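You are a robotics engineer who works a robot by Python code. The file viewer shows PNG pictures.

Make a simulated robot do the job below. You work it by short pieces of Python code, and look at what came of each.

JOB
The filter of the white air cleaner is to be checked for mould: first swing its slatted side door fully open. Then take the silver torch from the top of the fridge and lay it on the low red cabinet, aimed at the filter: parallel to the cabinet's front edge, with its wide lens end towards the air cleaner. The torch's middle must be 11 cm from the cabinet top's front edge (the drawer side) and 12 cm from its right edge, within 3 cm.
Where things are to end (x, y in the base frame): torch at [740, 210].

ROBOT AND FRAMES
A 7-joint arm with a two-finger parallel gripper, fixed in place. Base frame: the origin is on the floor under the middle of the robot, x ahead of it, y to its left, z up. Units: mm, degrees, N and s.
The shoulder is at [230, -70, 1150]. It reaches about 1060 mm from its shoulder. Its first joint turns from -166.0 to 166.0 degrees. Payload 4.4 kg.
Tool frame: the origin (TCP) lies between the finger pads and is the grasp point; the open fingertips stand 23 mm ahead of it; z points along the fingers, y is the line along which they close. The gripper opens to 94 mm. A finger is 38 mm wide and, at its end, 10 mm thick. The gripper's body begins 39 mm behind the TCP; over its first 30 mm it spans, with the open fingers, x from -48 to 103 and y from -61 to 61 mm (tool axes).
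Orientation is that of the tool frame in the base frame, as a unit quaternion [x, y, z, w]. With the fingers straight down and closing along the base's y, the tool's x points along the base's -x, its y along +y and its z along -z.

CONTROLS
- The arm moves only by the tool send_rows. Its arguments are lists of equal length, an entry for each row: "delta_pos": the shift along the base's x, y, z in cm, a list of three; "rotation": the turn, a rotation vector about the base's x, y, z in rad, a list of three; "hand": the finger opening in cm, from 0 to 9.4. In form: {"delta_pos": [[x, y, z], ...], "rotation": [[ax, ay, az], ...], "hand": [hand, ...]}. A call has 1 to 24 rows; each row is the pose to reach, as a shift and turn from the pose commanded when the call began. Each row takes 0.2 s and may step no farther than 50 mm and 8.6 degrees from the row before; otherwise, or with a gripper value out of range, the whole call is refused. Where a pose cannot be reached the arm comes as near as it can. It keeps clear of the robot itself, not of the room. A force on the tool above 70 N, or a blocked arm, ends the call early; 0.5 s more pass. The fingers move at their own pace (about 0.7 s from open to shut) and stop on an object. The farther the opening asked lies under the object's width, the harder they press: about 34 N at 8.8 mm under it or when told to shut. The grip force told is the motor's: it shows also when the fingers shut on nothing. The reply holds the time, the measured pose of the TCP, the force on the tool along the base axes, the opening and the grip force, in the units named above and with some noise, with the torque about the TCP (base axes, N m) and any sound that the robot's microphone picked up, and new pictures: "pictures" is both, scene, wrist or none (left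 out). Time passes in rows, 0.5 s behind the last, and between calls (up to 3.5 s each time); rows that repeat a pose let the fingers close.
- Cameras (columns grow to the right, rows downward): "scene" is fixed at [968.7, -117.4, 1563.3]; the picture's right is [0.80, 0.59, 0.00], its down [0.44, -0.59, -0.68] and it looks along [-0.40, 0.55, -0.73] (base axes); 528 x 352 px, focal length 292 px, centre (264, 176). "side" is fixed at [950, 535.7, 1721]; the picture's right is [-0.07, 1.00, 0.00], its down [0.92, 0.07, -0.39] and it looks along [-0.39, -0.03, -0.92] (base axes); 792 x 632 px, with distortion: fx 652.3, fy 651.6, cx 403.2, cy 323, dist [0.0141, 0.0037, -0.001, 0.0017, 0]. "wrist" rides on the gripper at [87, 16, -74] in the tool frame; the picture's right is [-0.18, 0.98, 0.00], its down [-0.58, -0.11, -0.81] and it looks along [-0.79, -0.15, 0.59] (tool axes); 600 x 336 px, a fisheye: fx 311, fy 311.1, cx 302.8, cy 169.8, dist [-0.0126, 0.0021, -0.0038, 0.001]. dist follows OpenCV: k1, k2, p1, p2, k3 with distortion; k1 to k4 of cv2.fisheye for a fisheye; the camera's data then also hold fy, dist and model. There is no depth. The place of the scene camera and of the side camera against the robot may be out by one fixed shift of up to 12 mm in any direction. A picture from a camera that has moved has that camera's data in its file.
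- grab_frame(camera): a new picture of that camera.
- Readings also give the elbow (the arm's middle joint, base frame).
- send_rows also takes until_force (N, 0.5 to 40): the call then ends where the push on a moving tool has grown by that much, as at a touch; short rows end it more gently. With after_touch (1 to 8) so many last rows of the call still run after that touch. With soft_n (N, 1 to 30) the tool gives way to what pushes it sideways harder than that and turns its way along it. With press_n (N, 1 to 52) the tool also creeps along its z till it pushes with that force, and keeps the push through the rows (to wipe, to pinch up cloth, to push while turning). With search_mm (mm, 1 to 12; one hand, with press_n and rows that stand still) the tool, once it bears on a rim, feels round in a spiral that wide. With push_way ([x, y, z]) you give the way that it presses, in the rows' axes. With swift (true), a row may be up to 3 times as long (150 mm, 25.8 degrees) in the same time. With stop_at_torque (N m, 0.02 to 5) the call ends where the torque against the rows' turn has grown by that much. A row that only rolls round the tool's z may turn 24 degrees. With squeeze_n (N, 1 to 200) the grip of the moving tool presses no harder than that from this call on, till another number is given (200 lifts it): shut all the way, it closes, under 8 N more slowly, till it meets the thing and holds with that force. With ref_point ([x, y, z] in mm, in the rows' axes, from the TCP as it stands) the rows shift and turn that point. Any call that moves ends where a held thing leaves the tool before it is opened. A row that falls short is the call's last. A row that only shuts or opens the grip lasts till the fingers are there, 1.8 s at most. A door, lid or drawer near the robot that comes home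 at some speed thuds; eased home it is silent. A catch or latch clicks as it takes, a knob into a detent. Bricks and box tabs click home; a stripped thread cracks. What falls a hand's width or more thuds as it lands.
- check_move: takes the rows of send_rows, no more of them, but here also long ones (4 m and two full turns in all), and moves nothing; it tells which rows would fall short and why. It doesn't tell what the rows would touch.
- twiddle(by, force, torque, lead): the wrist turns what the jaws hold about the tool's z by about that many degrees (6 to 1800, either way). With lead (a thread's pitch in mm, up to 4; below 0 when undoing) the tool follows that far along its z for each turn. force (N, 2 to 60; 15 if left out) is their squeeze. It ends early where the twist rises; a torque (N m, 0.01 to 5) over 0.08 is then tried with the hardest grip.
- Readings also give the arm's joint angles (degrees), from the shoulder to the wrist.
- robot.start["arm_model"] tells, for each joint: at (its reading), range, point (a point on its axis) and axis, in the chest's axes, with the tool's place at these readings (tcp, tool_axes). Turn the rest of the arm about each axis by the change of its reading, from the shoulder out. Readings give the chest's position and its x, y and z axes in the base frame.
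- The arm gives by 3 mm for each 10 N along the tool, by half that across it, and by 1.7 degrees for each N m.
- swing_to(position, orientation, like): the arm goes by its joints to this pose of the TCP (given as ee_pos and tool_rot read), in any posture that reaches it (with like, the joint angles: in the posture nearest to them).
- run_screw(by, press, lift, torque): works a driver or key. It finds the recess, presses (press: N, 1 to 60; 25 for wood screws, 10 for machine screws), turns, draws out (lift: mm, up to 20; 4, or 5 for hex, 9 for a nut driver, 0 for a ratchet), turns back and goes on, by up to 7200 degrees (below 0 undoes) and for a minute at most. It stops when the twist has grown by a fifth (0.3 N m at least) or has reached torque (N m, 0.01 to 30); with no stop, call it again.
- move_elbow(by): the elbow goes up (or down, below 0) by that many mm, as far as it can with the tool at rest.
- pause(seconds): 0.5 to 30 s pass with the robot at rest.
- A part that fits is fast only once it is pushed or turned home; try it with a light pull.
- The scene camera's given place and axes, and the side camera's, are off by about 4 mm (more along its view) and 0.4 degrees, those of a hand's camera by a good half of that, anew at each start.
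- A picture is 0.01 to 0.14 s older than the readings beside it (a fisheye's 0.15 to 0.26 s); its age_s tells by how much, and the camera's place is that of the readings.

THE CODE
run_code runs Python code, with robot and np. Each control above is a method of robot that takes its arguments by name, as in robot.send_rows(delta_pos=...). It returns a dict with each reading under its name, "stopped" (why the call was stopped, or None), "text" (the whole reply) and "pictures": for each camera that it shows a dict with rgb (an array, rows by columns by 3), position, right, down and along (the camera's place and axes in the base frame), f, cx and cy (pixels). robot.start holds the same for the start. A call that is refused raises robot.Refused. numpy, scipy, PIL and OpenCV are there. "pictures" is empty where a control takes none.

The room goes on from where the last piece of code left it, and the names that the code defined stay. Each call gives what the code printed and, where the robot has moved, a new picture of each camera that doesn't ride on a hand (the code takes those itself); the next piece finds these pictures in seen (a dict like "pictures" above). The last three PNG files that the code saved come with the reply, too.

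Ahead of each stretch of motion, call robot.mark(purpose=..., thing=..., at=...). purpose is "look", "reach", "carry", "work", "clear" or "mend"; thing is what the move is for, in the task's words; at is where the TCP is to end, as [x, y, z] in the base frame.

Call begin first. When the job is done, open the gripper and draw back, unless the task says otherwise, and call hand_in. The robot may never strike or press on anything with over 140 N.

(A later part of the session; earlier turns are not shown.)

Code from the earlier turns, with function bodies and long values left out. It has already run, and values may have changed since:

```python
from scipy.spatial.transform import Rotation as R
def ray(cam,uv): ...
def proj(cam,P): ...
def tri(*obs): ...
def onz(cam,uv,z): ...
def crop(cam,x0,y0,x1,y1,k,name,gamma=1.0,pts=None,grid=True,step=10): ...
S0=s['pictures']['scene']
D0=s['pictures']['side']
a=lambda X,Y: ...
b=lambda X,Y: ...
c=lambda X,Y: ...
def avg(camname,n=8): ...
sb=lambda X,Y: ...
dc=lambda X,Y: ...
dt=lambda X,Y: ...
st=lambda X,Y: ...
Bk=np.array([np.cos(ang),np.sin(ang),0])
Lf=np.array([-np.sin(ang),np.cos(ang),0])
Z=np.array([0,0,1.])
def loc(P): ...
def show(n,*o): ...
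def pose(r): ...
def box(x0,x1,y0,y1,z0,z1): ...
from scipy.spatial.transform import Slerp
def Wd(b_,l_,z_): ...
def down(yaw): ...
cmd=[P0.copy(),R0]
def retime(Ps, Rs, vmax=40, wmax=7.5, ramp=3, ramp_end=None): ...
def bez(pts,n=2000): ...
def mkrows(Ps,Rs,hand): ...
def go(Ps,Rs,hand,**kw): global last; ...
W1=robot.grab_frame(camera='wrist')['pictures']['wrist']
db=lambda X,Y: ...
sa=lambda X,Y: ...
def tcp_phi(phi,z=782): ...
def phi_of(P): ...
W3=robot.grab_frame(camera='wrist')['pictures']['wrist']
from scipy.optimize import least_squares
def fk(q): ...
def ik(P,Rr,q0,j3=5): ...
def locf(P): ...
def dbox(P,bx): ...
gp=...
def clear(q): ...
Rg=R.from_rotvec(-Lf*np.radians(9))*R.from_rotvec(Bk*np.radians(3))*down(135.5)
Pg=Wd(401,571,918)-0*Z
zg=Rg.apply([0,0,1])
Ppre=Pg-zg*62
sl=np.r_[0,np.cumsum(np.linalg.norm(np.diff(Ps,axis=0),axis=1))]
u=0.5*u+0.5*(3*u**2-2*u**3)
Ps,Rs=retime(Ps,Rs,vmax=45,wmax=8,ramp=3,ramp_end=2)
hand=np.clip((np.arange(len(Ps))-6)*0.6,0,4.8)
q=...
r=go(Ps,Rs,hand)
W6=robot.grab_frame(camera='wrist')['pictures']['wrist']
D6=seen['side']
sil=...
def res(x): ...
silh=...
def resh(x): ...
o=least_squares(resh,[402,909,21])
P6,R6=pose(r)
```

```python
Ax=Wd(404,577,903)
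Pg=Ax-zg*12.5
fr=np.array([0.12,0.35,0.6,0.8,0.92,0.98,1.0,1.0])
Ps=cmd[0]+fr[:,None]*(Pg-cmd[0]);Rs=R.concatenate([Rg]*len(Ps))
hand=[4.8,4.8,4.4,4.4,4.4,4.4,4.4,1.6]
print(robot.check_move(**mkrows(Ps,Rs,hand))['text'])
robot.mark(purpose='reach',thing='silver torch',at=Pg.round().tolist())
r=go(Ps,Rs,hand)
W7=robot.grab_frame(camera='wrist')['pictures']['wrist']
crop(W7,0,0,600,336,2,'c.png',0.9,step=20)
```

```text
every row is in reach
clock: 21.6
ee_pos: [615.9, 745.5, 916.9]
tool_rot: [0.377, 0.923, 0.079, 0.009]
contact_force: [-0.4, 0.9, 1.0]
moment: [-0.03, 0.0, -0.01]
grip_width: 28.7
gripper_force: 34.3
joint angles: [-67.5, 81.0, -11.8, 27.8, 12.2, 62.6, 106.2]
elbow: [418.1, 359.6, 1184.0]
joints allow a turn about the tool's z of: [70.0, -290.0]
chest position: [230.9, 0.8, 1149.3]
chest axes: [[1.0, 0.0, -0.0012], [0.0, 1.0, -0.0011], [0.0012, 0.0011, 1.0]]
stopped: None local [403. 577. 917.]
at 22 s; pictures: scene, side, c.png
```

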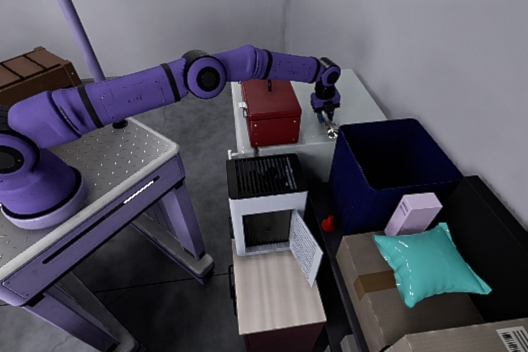

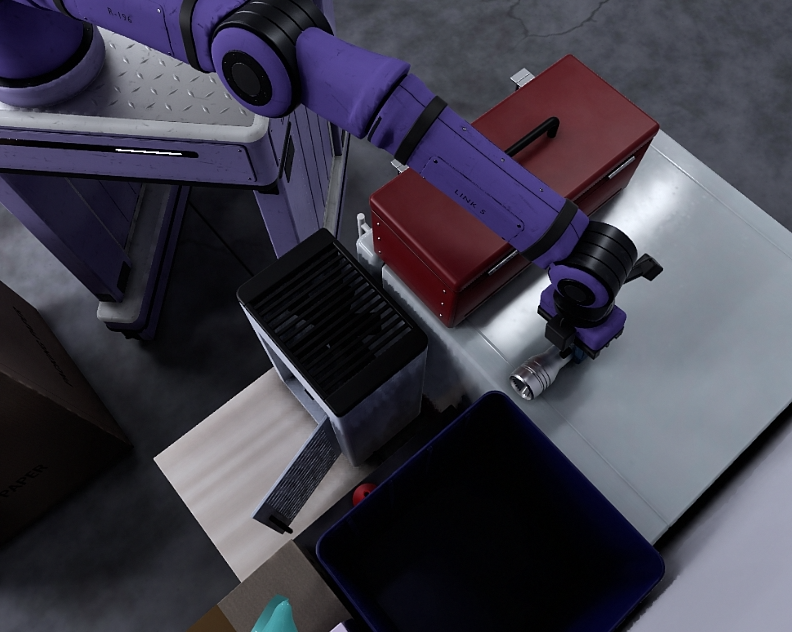

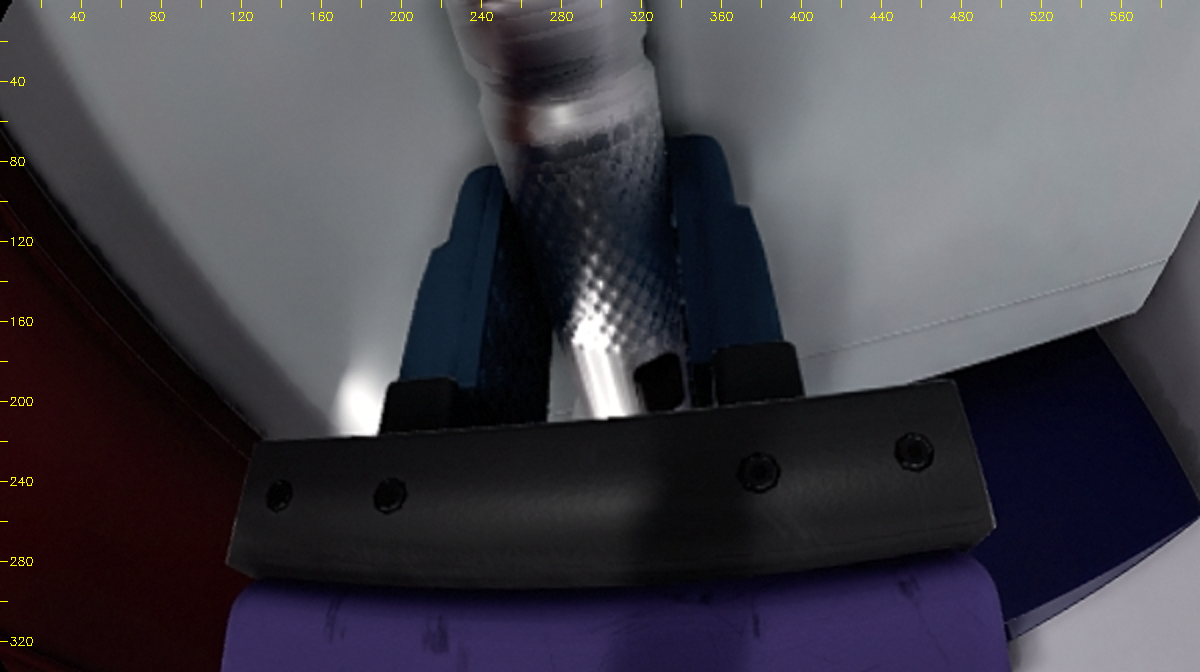

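```python
P7,R7=pose(r)
for z in (878,882,886,890):
    print(z,[loc(onz(W6,uv,z))[:2] for uv in (c(850,200),c(1108,158),c(1088,211))],[loc(onz(W7,uv,z))[:2] for uv in (c(850,347),c(1167,259),c(1137,312))])
mid_tool=R7.inv().apply(Wd(404.5,555,904)-P7);print('mid in tool',mid_tool)
torch_pts=R7.inv().apply(np.array([Wd(404.5+db_,l_,906+dz) for l_,rr in ((474,22),(510,22),(636,15)) for db_ in(-rr,rr) for dz in (-rr,rr)])-P7)
gp=np.vstack([gp[:32],torch_pts])
Rz=lambda a_:R.from_rotvec(np.outer(np.radians(np.atleast_1d(a_)),Z))
Rp=(Rz(179.5)*Rg)[0]
Pp=np.array([737,213,0.])-Rp.apply(mid_tool);Pp[2]=521
print(Pp,loc(Pp))
Pl=Wd(384,553,1060)
PsA=bez([cmd[0],cmd[0]+Z*50-Bk*3,Wd(390,570,1020),Pl]);t=np.linspace(0,1,len(PsA))
RsA=Rz(16*np.clip((t-0.2)/0.8,0,1)**1.3)*Rg
PsA,RsA=retime(PsA,RsA,vmax=40,ramp=3,ramp_end=1)
PsB=bez([Pl,Wd(360,490,1135),Wd(270,330,1110),Wd(130,130,1050),Wd(112,85,880),Pp+Z*150,Pp+Z*28])
sl=np.r_[0,np.cumsum(np.linalg.norm(np.diff(PsB,axis=0),axis=1))];print('len',sl[-1])
vp=np.array([.3,.6,.85]+[1]*17+[.9,.7,.45,.2]);sp=np.cumsum(vp)/vp.sum()*sl[-1]
PsB=PsB[np.clip(np.searchsorted(sl,sp-1e-9),0,1999)]
vr=np.array([.45,.8]+[1]*17+[.8,.55,.25,0,0]);angs=16+np.cumsum(vr)/vr.sum()*163.5
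RsB=Rz(angs)*Rg
print('step',np.diff(sp).max(),np.diff(angs).max())
q=np.array(r['joint angles'])
for PP,RR in ((PsA,RsA),(PsB,RsB)):
  for i in range(len(PP)):
    q,e=ik(PP[i],RR[i],q,j3=-12);print(loc(PP[i]),q.round(0),round(e,1),{k:v for k,v in clear(q).items() if min(v)<80})
print(robot.check_move(**mkrows(np.vstack([PsA,PsB[1::2]]),R.concatenate([RsA,RsB[1::2]]),1.6))['text'])
```

```text
878 [array([495., 489.]), array([653., 489.]), array([653., 453.])] [array([480., 486.]), array([657., 487.]), array([657., 449.])]
882 [array([493., 493.]), array([647., 493.]), array([647., 458.])] [array([478., 492.]), array([648., 492.]), array([648., 456.])]
886 [array([491., 496.]), array([642., 496.]), array([642., 462.])] [array([475., 498.]), array([640., 498.]), array([640., 463.])]
890 [array([488., 500.]), array([636., 500.]), array([636., 466.])] [array([473., 504.]), array([631., 504.]), array([631., 471.])]
mid in tool [-22.96998105  -0.95998477  11.91794417]
[753.57295464 197.98967721 521.        ] [114.  93. 521.]
len 915.0543462015708
step 43.57401648578923 8.236775818639813
[401. 576. 925.] [-68.  80. -12.  30.  13.  62. 105.] 0.0 {'toolbox': (56, 61), 'tb handle': (61, 138), 'bin': (122, 43)}
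[400. 576. 943.] [-68.  78. -12.  32.  13.  62. 105.] 0.0 {'toolbox': (71, 59), 'tb handle': (75, 136), 'bin': (134, 42)}
[397. 574. 971.] [-68.  74. -12.  34.  13.  62. 103.] 0.0 {'toolbox': (92, 63), 'bin': (152, 39)}
[ 392.  568. 1007.] [-68.  70. -12.  38.  14.  63.  97.] 0.0 {'toolbox': (120, 58), 'bin': (177, 33)}
[ 387.  559. 1043.] [-68.  67. -12.  41.  14.  64.  90.] 0.0 {'toolbox': (150, 66), 'bin': (202, 30)}
[ 384.  553. 1060.] [-67.  65. -12.  42.  15.  65.  86.] 0.0 {'toolbox': (165, 69), 'bin': (214, 39)}
[ 380.  544. 1069.] [-67.  63. -12.  44.  16.  65.  81.] 0.0 {'toolbox': (173, 65), 'bin': (219, 44)}
[ 371.  524. 1083.] [-66.  60. -12.  49.  17.  64.  72.] 0.0 {'toolbox': (183, 59), 'bin': (225, 57)}
[ 355.  492. 1094.] [-64.  56. -12.  56.  18.  62.  60.] 0.0 {'toolbox': (190, 48), 'bin': (231, 68)}
[ 334.  454. 1098.] [-63.  52. -12.  64.  19.  60.  48.] 0.0 {'toolbox': (193, 39), 'bin': (235, 72)}
[ 313.  417. 1096.] [-60.  48. -12.  71.  20.  59.  36.] 0.0 {'toolbox': (197, 37), 'bin': (238, 71)}
[ 291.  379. 1090.] [-58.  46. -12.  77.  21.  57.  24.] 0.0 {'toolbox': (204, 49), 'bin': (238, 64)}
[ 269.  343. 1080.] [-56.  44. -12.  82.  22.  56.  12.] 0.0 {'toolbox': (213, 79), 'bin': (235, 55)}
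[ 248.  308. 1065.] [-53.  43. -12.  86.  22.  54.  -0.] 0.0 {'bin': (229, 50)}
[ 227.  274. 1047.] [-51.  43. -12.  90.  22.  53. -12.] 0.0 {'bin': (222, 55)}
[ 207.  242. 1025.] [-48.  43. -12.  93.  22.  51. -23.] 0.0 {'bin': (214, 72)}
[188. 213. 999.] [-46.  44. -12.  96.  21.  49. -35.] 0.0 {}
[172. 186. 969.] [-44.  46. -12.  97.  21.  46. -45.] 0.0 {'ac': (236, 65)}
[157. 162. 936.] [-42.  48. -12.  99.  21.  44. -56.] 0.0 {'ac': (214, 47)}
[145. 142. 899.] [-40.  52. -12.  99.  20.  41. -66.] 0.0 {'ac': (192, 49)}
[135. 126. 860.] [-39.  55. -12.  99.  20.  38. -75.] 0.0 {'ac': (171, 56), 'door': (208, 43)}
[127. 114. 819.] [-38.  59. -12.  98.  20.  35. -84.] 0.0 {'ac': (151, 60), 'door': (170, 19)}
[121. 105. 777.] [-38.  64. -12.  96.  20.  32. -93.] 0.0 {'ac': (135, 64), 'door': (132, 35)}
[118.  99. 733.] [ -37.   69.  -12.   94.   20.   29. -100.] 0.0 {'ac': (124, 67), 'door': (96, 47)}
[115.  95. 690.] [ -37.   73.  -12.   91.   20.   27. -108.] 0.0 {'ac': (121, 69), 'door': (64, 42)}
[114.  93. 647.] [ -37.   78.  -12.   87.   20.   25. -113.] 0.0 {'ac': (115, 71), 'door': (40, 46)}
[114.  93. 608.] [ -37.   83.  -12.   83.   20.   24. -117.] 0.0 {'ac': (103, 73), 'door': (32, 48)}
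[114.  93. 577.] [ -37.   87.  -12.   80.   20.   23. -118.] 0.0 {'ac': (94, 74), 'door': (33, 50)}
[114.  93. 558.] [ -37.   89.  -12.   77.   20.   23. -118.] 0.0 {'ac': (86, 73), 'door': (33, 50)}
[114.  93. 549.] [ -37.   90.  -12.   76.   20.   24. -118.] 0.0 {'ac': (82, 73), 'door': (33, 50)}
every row is in reach
at 22 s; pictures: scene, side
```

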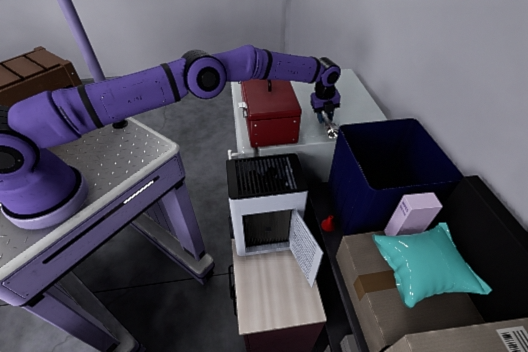

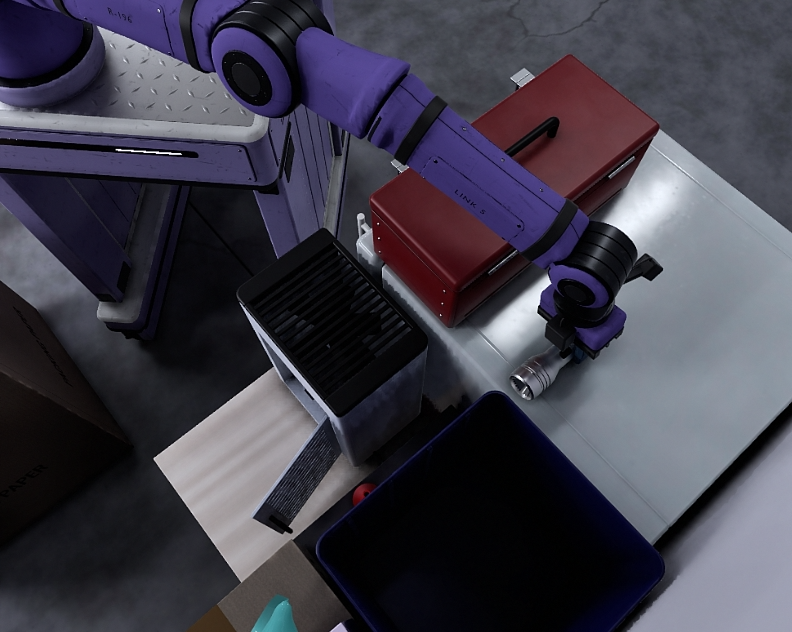

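```python
Pl=Wd(384,562,1068)
PsA=bez([cmd[0],cmd[0]+Z*50-Bk*3,Wd(390,577,1025),Pl]);t=np.linspace(0,1,len(PsA))
RsA=Rz(16*np.clip((t-0.2)/0.8,0,1)**1.3)*Rg
PsA,RsA=retime(PsA,RsA,vmax=42,ramp=3,ramp_end=1)
PsB=bez([Pl,Wd(360,490,1145),Wd(265,330,1120),Wd(110,115,1060),Wd(70,70,880),Pp+Z*150,Pp+Z*25])
sl=np.r_[0,np.cumsum(np.linalg.norm(np.diff(PsB,axis=0),axis=1))]
sp=np.cumsum(vp)/vp.sum()*sl[-1]
PsB=PsB[np.clip(np.searchsorted(sl,sp-1e-9),0,1999)]
q=np.array(r['joint angles']);mins={}
for PP,RR in ((PsA,RsA),(PsB,RsB)):
  for i in range(len(PP)):
    q,e=ik(PP[i],RR[i],q,j3=-12)
    for k,v in clear(q).items(): mins[k]=min(mins.get(k,999),min(v))
print(mins,np.diff(sp).max())
assert min(mins.values())>=30 and np.diff(sp).max()<49
print(robot.check_move(**mkrows(PsA,RsA,1.6))['text'])
robot.mark(purpose='carry',thing='silver torch',at=Pp.round().tolist())
r=go(PsA,RsA,1.6,pictures='wrist');W8=r['pictures']['wrist']
crop(W8,0,0,600,336,2,'b.png',0.9,step=20)
if r['stopped'] is None and abs(r['grip_width']-28.7)<1.0:
    ck=robot.check_move(**mkrows(PsB,RsB,1.6))['text'];print(ck)
    if ck.startswith('every row'):
        r=go(PsB,RsB,1.6)
        W9=robot.grab_frame(camera='wrist')['pictures']['wrist']
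        crop(W9,0,0,600,336,2,'c.png',0.9,step=20)
```

```text
{'toolbox': 47, 'tb handle': 61, 'bin': 38, 'ac': 55, 'box': 137, 'door': 33} 45.11055462206821
every row is in reach
clock: 23.2
ee_pos: [613.7, 723.1, 1069.2]
tool_rot: [0.244, 0.966, 0.082, -0.005]
contact_force: [0.7, -0.6, -2.2]
moment: [0.03, 0.03, -0.01]
grip_width: 28.7
gripper_force: 34.2
joint angles: [-66.2, 65.2, -7.9, 39.5, 10.6, 66.6, 88.4]
elbow: [413.3, 330.9, 1307.8]
joints allow a turn about the tool's z of: [90.0, -280.0]
chest position: [231.0, 0.9, 1149.3]
chest axes: [[1.0, 0.0001, -0.0013], [-0.0001, 1.0, -0.0012], [0.0013, 0.0012, 1.0]]
stopped: None local [ 386.  563. 1069.]
every row is in reach
clock: 28.6
ee_pos: [753.1, 197.3, 546.5]
tool_rot: [0.921, -0.38, -0.006, 0.085]
contact_force: [-0.2, 0.0, -2.6]
moment: [-0.06, -0.05, 0.01]
grip_width: 28.7
gripper_force: 34.2
joint angles: [-21.0, 90.3, 11.1, 76.0, -41.1, 27.2, -74.6]
elbow: [661.8, 103.0, 1107.7]
joints allow a turn about the tool's z of: [320.0, -110.0]
chest position: [231.0, 0.5, 1149.3]
chest axes: [[1.0, 0.0, -0.0016], [0.0, 1.0, -0.0003], [0.0016, 0.0003, 1.0]]
stopped: None local [113.  93. 546.]
at 29 s; pictures: scene, side, b.png, c.png
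```

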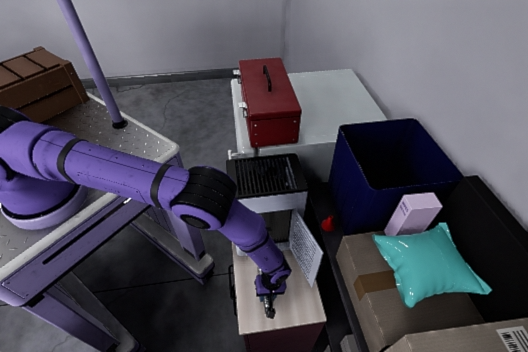

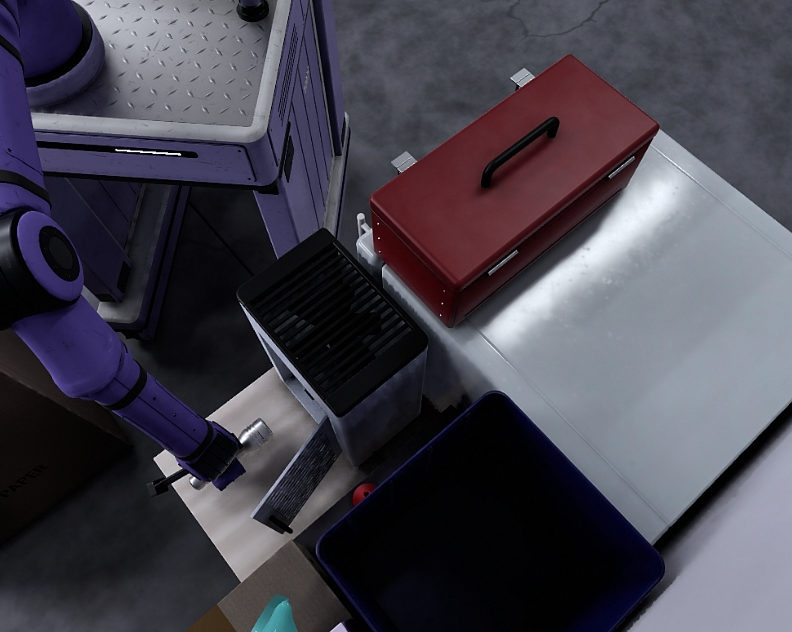

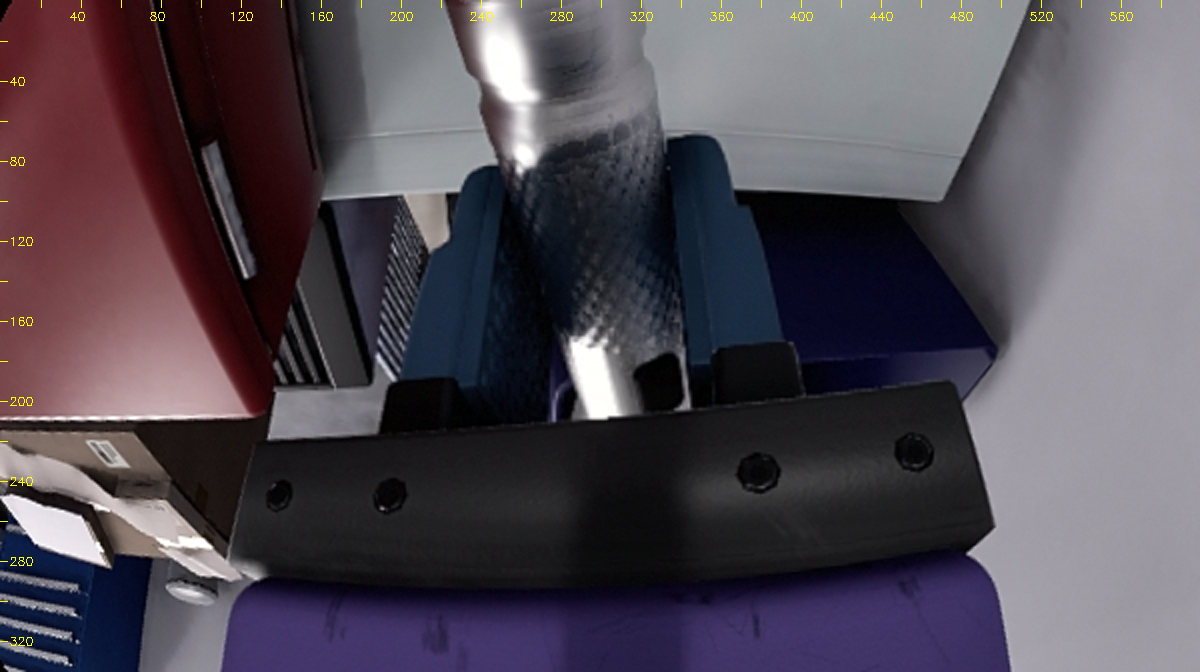

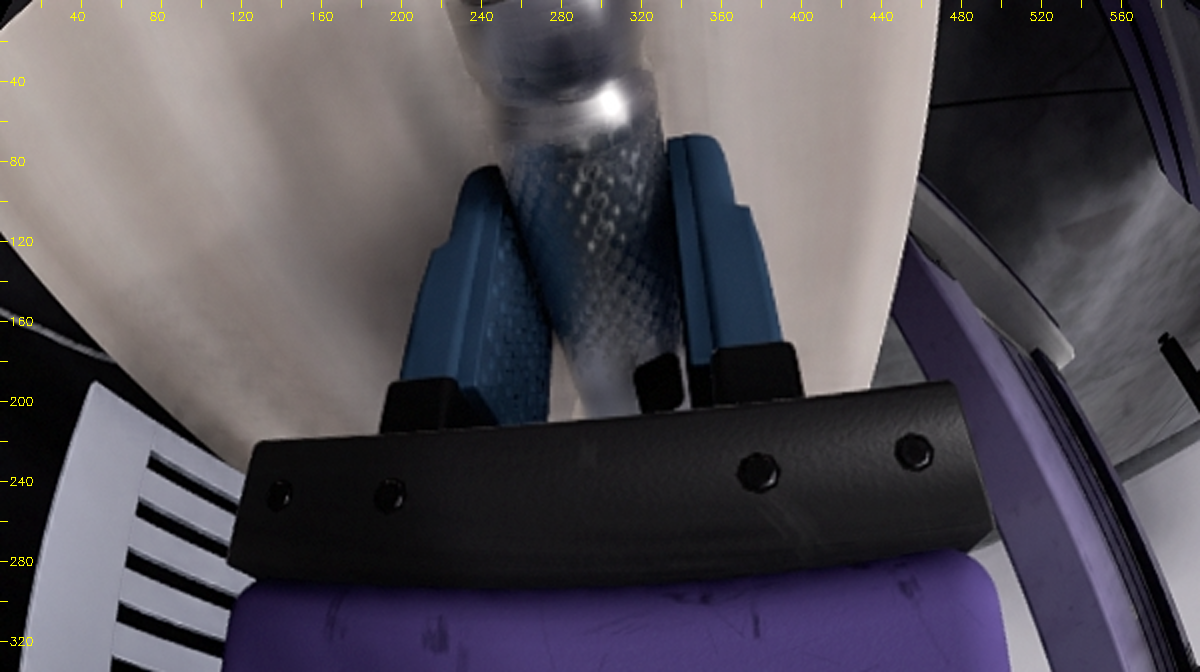

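```python
for z in (480,485,490,495):
    print(z,'front',[loc(onz(W9,uv,z))[:2] for uv in (c(939,4),c(918,175),c(871,385))],'back',[loc(onz(W9,uv,z))[:2] for uv in (c(2,234),c(110,357),c(230,462))],'right',[loc(onz(W9,uv,z))[:2] for uv in (c(2,30),c(28,2))])
P9,R9=pose(r);print(loc(P9+R9.apply(mid_tool)),P9+R9.apply(mid_tool))
```

```text
480 front [array([ 4., 73.]), array([  4., 135.]), array([  5., 258.])] back [array([310.,  51.]), array([310., 120.]), array([307., 203.])] right [array([253.,  -4.]), array([240.,  -5.])]
485 front [array([ 8., 71.]), array([  8., 131.]), array([  9., 249.])] back [array([303.,  50.]), array([303., 117.]), array([300., 196.])] right [array([249.,  -3.]), array([235.,  -4.])]
490 front [array([11., 69.]), array([ 12., 127.]), array([ 12., 241.])] back [array([296.,  49.]), array([296., 113.]), array([293., 190.])] right [array([244.,  -3.]), array([231.,  -4.])]
495 front [array([15., 67.]), array([ 15., 122.]), array([ 16., 232.])] back [array([289.,  47.]), array([289., 109.]), array([287., 183.])] right [array([239.,  -2.]), array([226.,  -3.])]
[112. 115. 533.] [736.53538649 212.26009202 533.37033058]
at 29 s; pictures: none, as the robot has not moved
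```

```python
zs=np.r_[542,537,532,528,525,np.arange(523,508,-1.3)]
f_=np.clip((546-zs)/20,0,1)
Ps=np.array([cmd[0]*[1,1,0]+(2.5*Bk+1*Lf)*f+Z*z for f,z in zip(f_,zs)]);Rs=R.concatenate([Rp]*len(Ps))
robot.mark(purpose='carry',thing='silver torch',at=[round(Ps[-1][0]),round(Ps[-1][1]),516])
r=go(Ps,Rs,1.6,until_force=3.5)
W10=robot.grab_frame(camera='wrist')['pictures']['wrist']
crop(W10,0,0,600,336,2,'c.png',0.9,step=20)
```

```text
clock: 32.0
ee_pos: [753.8, 199.9, 515.1]
tool_rot: [0.921, -0.38, -0.009, 0.083]
contact_force: [-0.1, 0.0, -2.0]
moment: [-0.02, -0.04, 0.0]
grip_width: 28.7
gripper_force: 34.2
joint angles: [-20.7, 94.5, 11.9, 70.8, -41.0, 28.3, -76.1]
elbow: [660.0, 102.5, 1072.7]
joints allow a turn about the tool's z of: [310.0, -110.0]
chest position: [231.1, 0.4, 1149.3]
chest axes: [[1.0, 0.0, -0.0016], [0.0, 1.0, -0.0003], [0.0016, 0.0003, 1.0]]
stopped in row 15: the force on the tool changed by as much as was asked; the commanded pose now lies on the row's line, as far along as the tool got
stopped: stopped in row 15: the force on the tool changed by as much as was asked; the commanded pose now lies on the row's line, as far along as the tool got local [115.  94. 515.]
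at 32 s; pictures: scene, side, c.png
```

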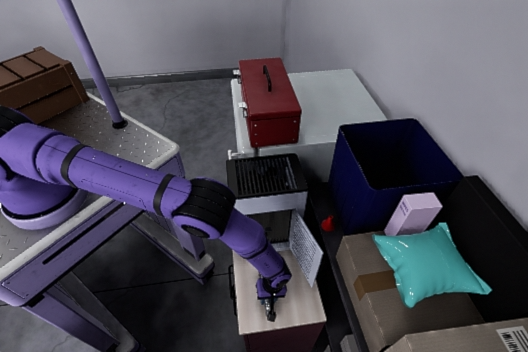

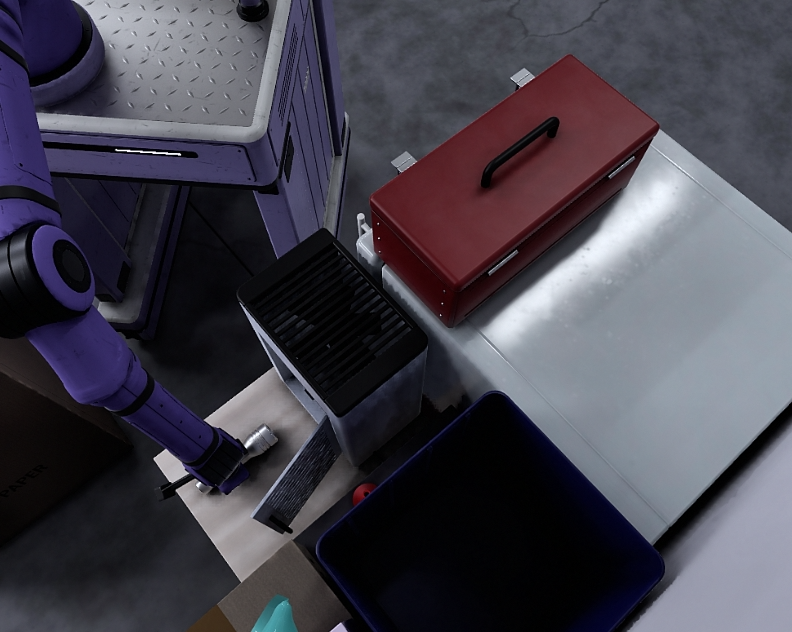

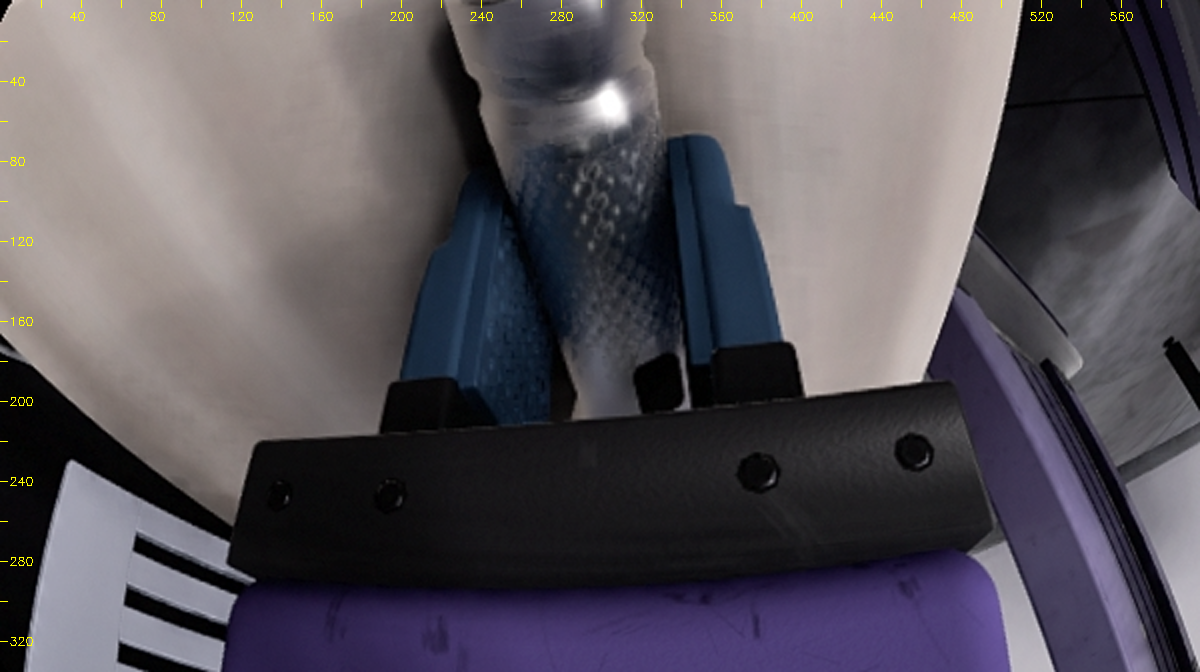

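```python
Pend=Wd(85,75,760)
robot.mark(purpose='clear',thing='silver torch',at=Pend.round().tolist())
Ps=np.array([cmd[0]-Z*0.3,cmd[0]-Z*0.3,cmd[0]+Z*0.7]);Rs=R.concatenate([cmd[1]]*3)
r=go(Ps,Rs,[2.8,3.4,4.4])
W11=robot.grab_frame(camera='wrist')['pictures']['wrist']
crop(W11,0,0,600,336,2,'c.png',0.9,step=20)
```

```text
clock: 33.7
ee_pos: [754.9, 201.2, 514.4]
tool_rot: [0.922, -0.379, -0.009, 0.08]
contact_force: [-1.1, 0.0, -0.3]
moment: [0.0, 0.0, 0.0]
grip_width: 43.9
gripper_force: 0.1
joint angles: [-20.8, 94.5, 11.9, 70.8, -41.1, 27.9, -76.0]
elbow: [659.8, 103.1, 1073.5]
joints allow a turn about the tool's z of: [310.0, -110.0]
chest position: [231.0, 0.5, 1149.3]
chest axes: [[1.0, 0.0, -0.0016], [0.0, 1.0, -0.0003], [0.0016, 0.0003, 1.0]]
stopped: None local [117.  94. 514.]
at 34 s; pictures: scene, side, c.png
```

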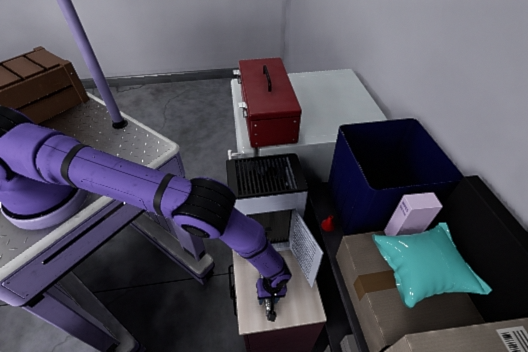

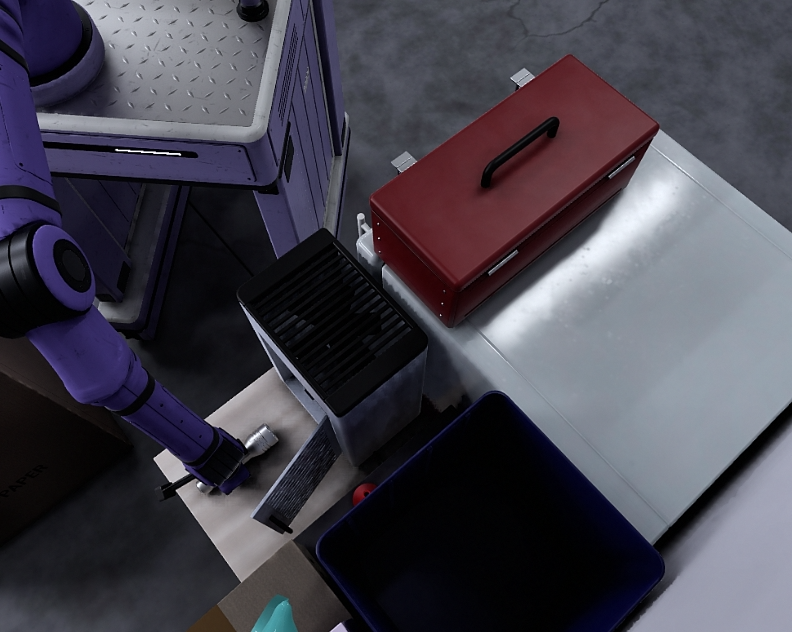

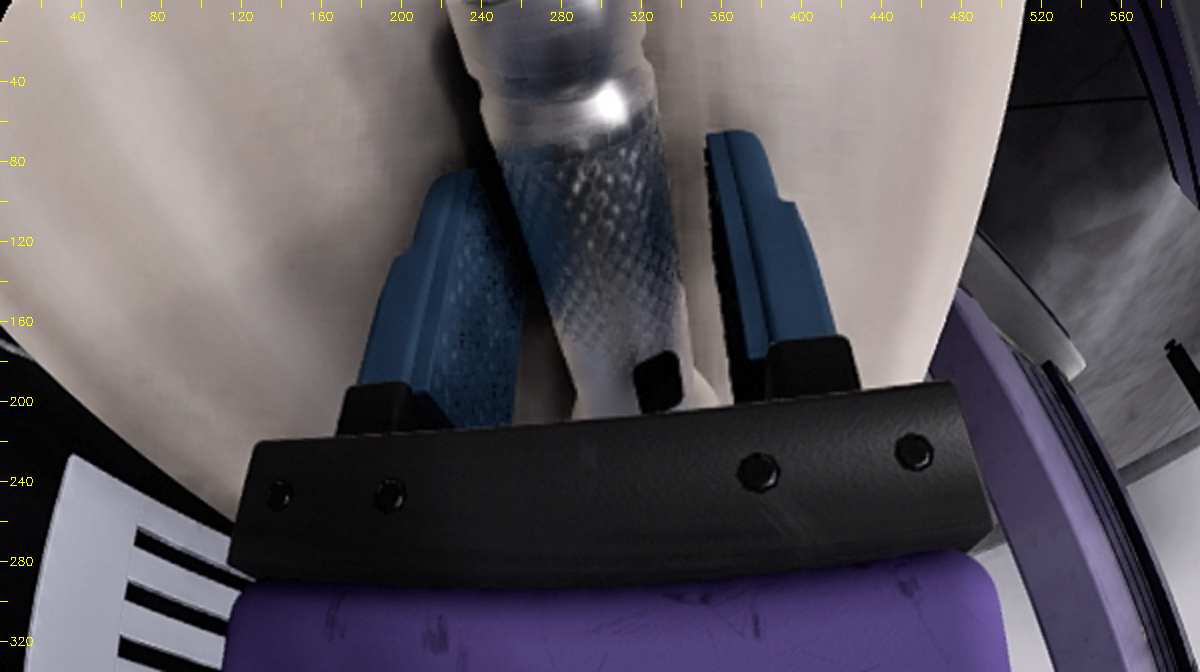

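```python
Pend=Wd(30,65,760)
zp=Rp.apply([0,0,1])
Ps=bez([cmd[0],cmd[0]-zp*70,cmd[0]+Z*160,Pend]);Rs=R.concatenate([cmd[1]]*len(Ps))
Ps,Rs=retime(Ps,Rs,vmax=42,ramp=3,ramp_end=2)
hand=np.clip(4.4+np.maximum(0,np.arange(len(Ps))-0)*0.9,0,9.4)
q=np.array(r['joint angles'])
for i in range(len(Ps)):
    q,e=ik(Ps[i],Rs[i],q,j3=12);print(loc(Ps[i]),{k:v for k,v in clear(q).items() if min(v)<80})
ck=robot.check_move(**mkrows(Ps,Rs,hand))['text'];print(ck);assert ck.startswith('every')
robot.mark(purpose='clear',thing='silver torch',at=Pend.round().tolist())
r=go(Ps,Rs,hand)
DF=robot.grab_frame(camera='side')['pictures']['side'];SF=robot.grab_frame(camera='scene')['pictures']['scene'];WF=robot.grab_frame(camera='wrist')['pictures']['wrist']
crop(DF,140,360,360,590,5,'a.png',0.9,step=10)
crop(SF,220,190,340,345,7,'b.png',0.9,step=10)
crop(WF,0,0,600,336,2,'c.png',0.9,step=20)
```

```text
[117.  95. 526.] {'ac': (115, 72), 'door': (29, 46)}
[118.  95. 547.] {'ac': (115, 71), 'door': (27, 45)}
[118.  95. 578.] {'ac': (115, 71), 'door': (28, 45)}
[112.  93. 620.] {'ac': (117, 73), 'door': (35, 51)}
[ 99.  89. 659.] {'ac': (121, 78), 'door': (59, 64)}
[ 81.  82. 696.] {}
[ 57.  74. 730.] {}
[ 39.  68. 750.] {}
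[ 30.  65. 760.] {}
every row is in reach
clock: 36.0
ee_pos: [717.0, 122.4, 759.6]
tool_rot: [0.922, -0.379, -0.009, 0.08]
contact_force: [0.2, 0.4, 0.1]
moment: [-0.04, -0.01, 0.01]
grip_width: 94.0
gripper_force: 0.0
joint angles: [-15.1, 62.2, 10.1, 108.3, -42.7, 22.6, -73.5]
elbow: [644.2, 48.8, 1331.7]
joints allow a turn about the tool's z of: [340.0, -120.0]
chest position: [231.0, 0.3, 1149.4]
chest axes: [[1.0, 0.0, -0.0015], [0.0, 1.0, -0.0001], [0.0015, 0.0001, 1.0]]
stopped: None local [ 34.  65. 760.]
at 36 s; pictures: scene, side, a.png, b.png, c.png
```

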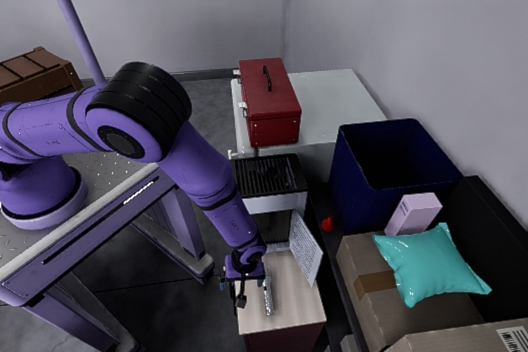

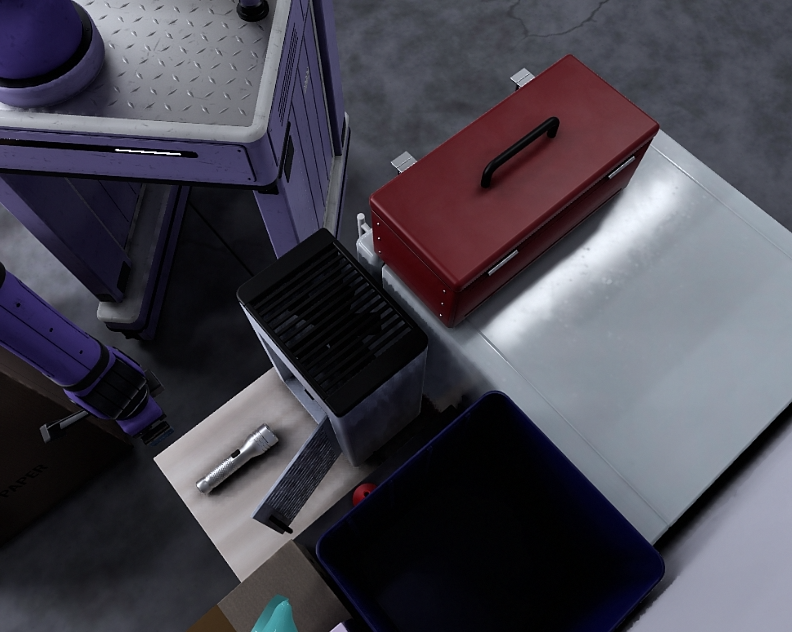

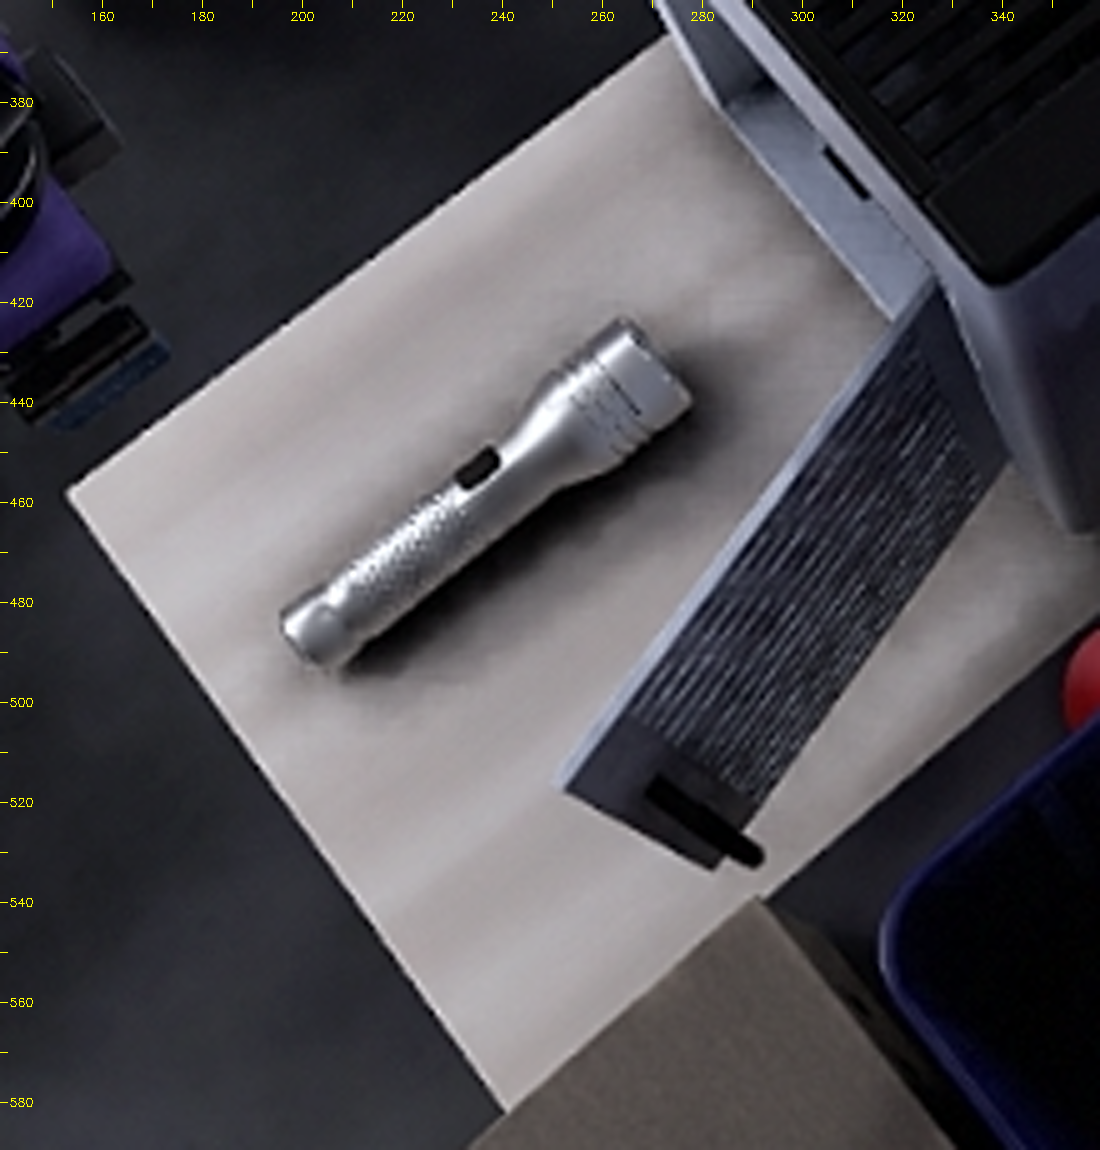

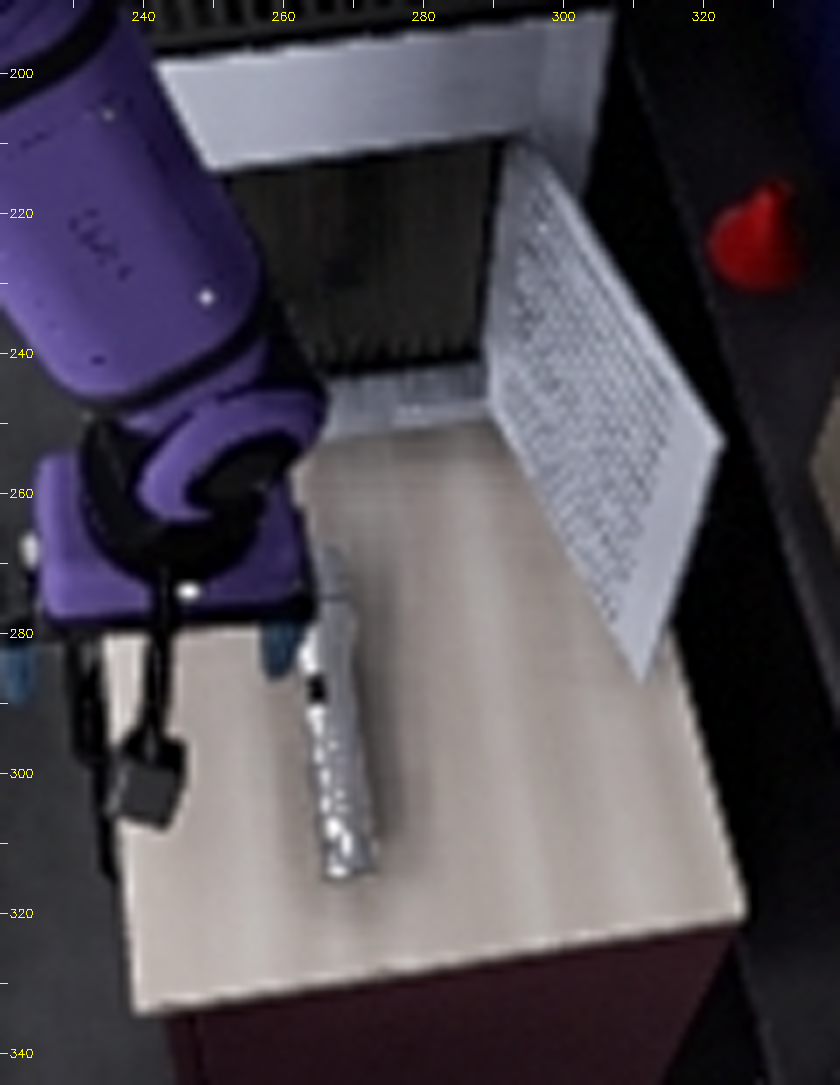

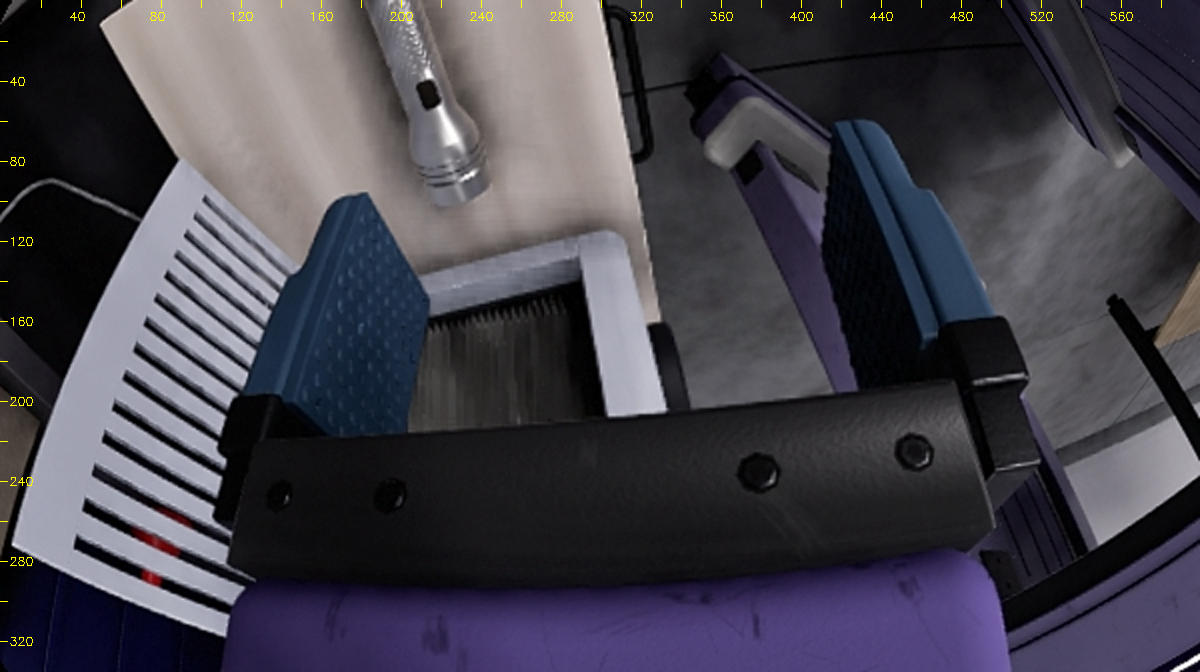

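```python
e_=lambda X,Y:(140+X/5-.5,360+Y/5-.5)
zc=486
C=onz(DF,e_(68,493),zc);F=onz(DF,e_(664,36),zc);Rr=onz(DF,e_(507,1111),zc)
L_=onz(DF,e_(660,360),zc+23);T_=onz(DF,e_(300,645),zc+15);M=(L_+T_)/2
uf=(F-C)[:2]/np.linalg.norm((F-C)[:2]);ur=(Rr-C)[:2]/np.linalg.norm((Rr-C)[:2])
cr=lambda p,q_:p[0]*q_[1]-p[1]*q_[0]
d=(L_-T_)[:2]
print('middle',M,'from front',abs(cr(uf,(M-C)[:2])),'from right',abs(cr(ur,(M-C)[:2])),'angle',np.degrees(np.arctan2(cr(uf,d),uf@d)),'len',np.linalg.norm(d))
fe=locf(onz(DF,e_(558,786),782))[0];hh=locf(onz(DF,e_(935,278),782))[0]
print('door',np.degrees(np.arctan2(hh[1]-fe[1],hh[0]-fe[0])))
```

```text
middle [734.8 208.2 505. ] from front 110.81177486622563 from right 118.15261807178064 angle -1.11790079590892 len 162.80307122410193
door 105.05987613798588
at 36 s; pictures: none, as the robot has not moved
```

Request:
hand_in()

```text
Handed in.
```

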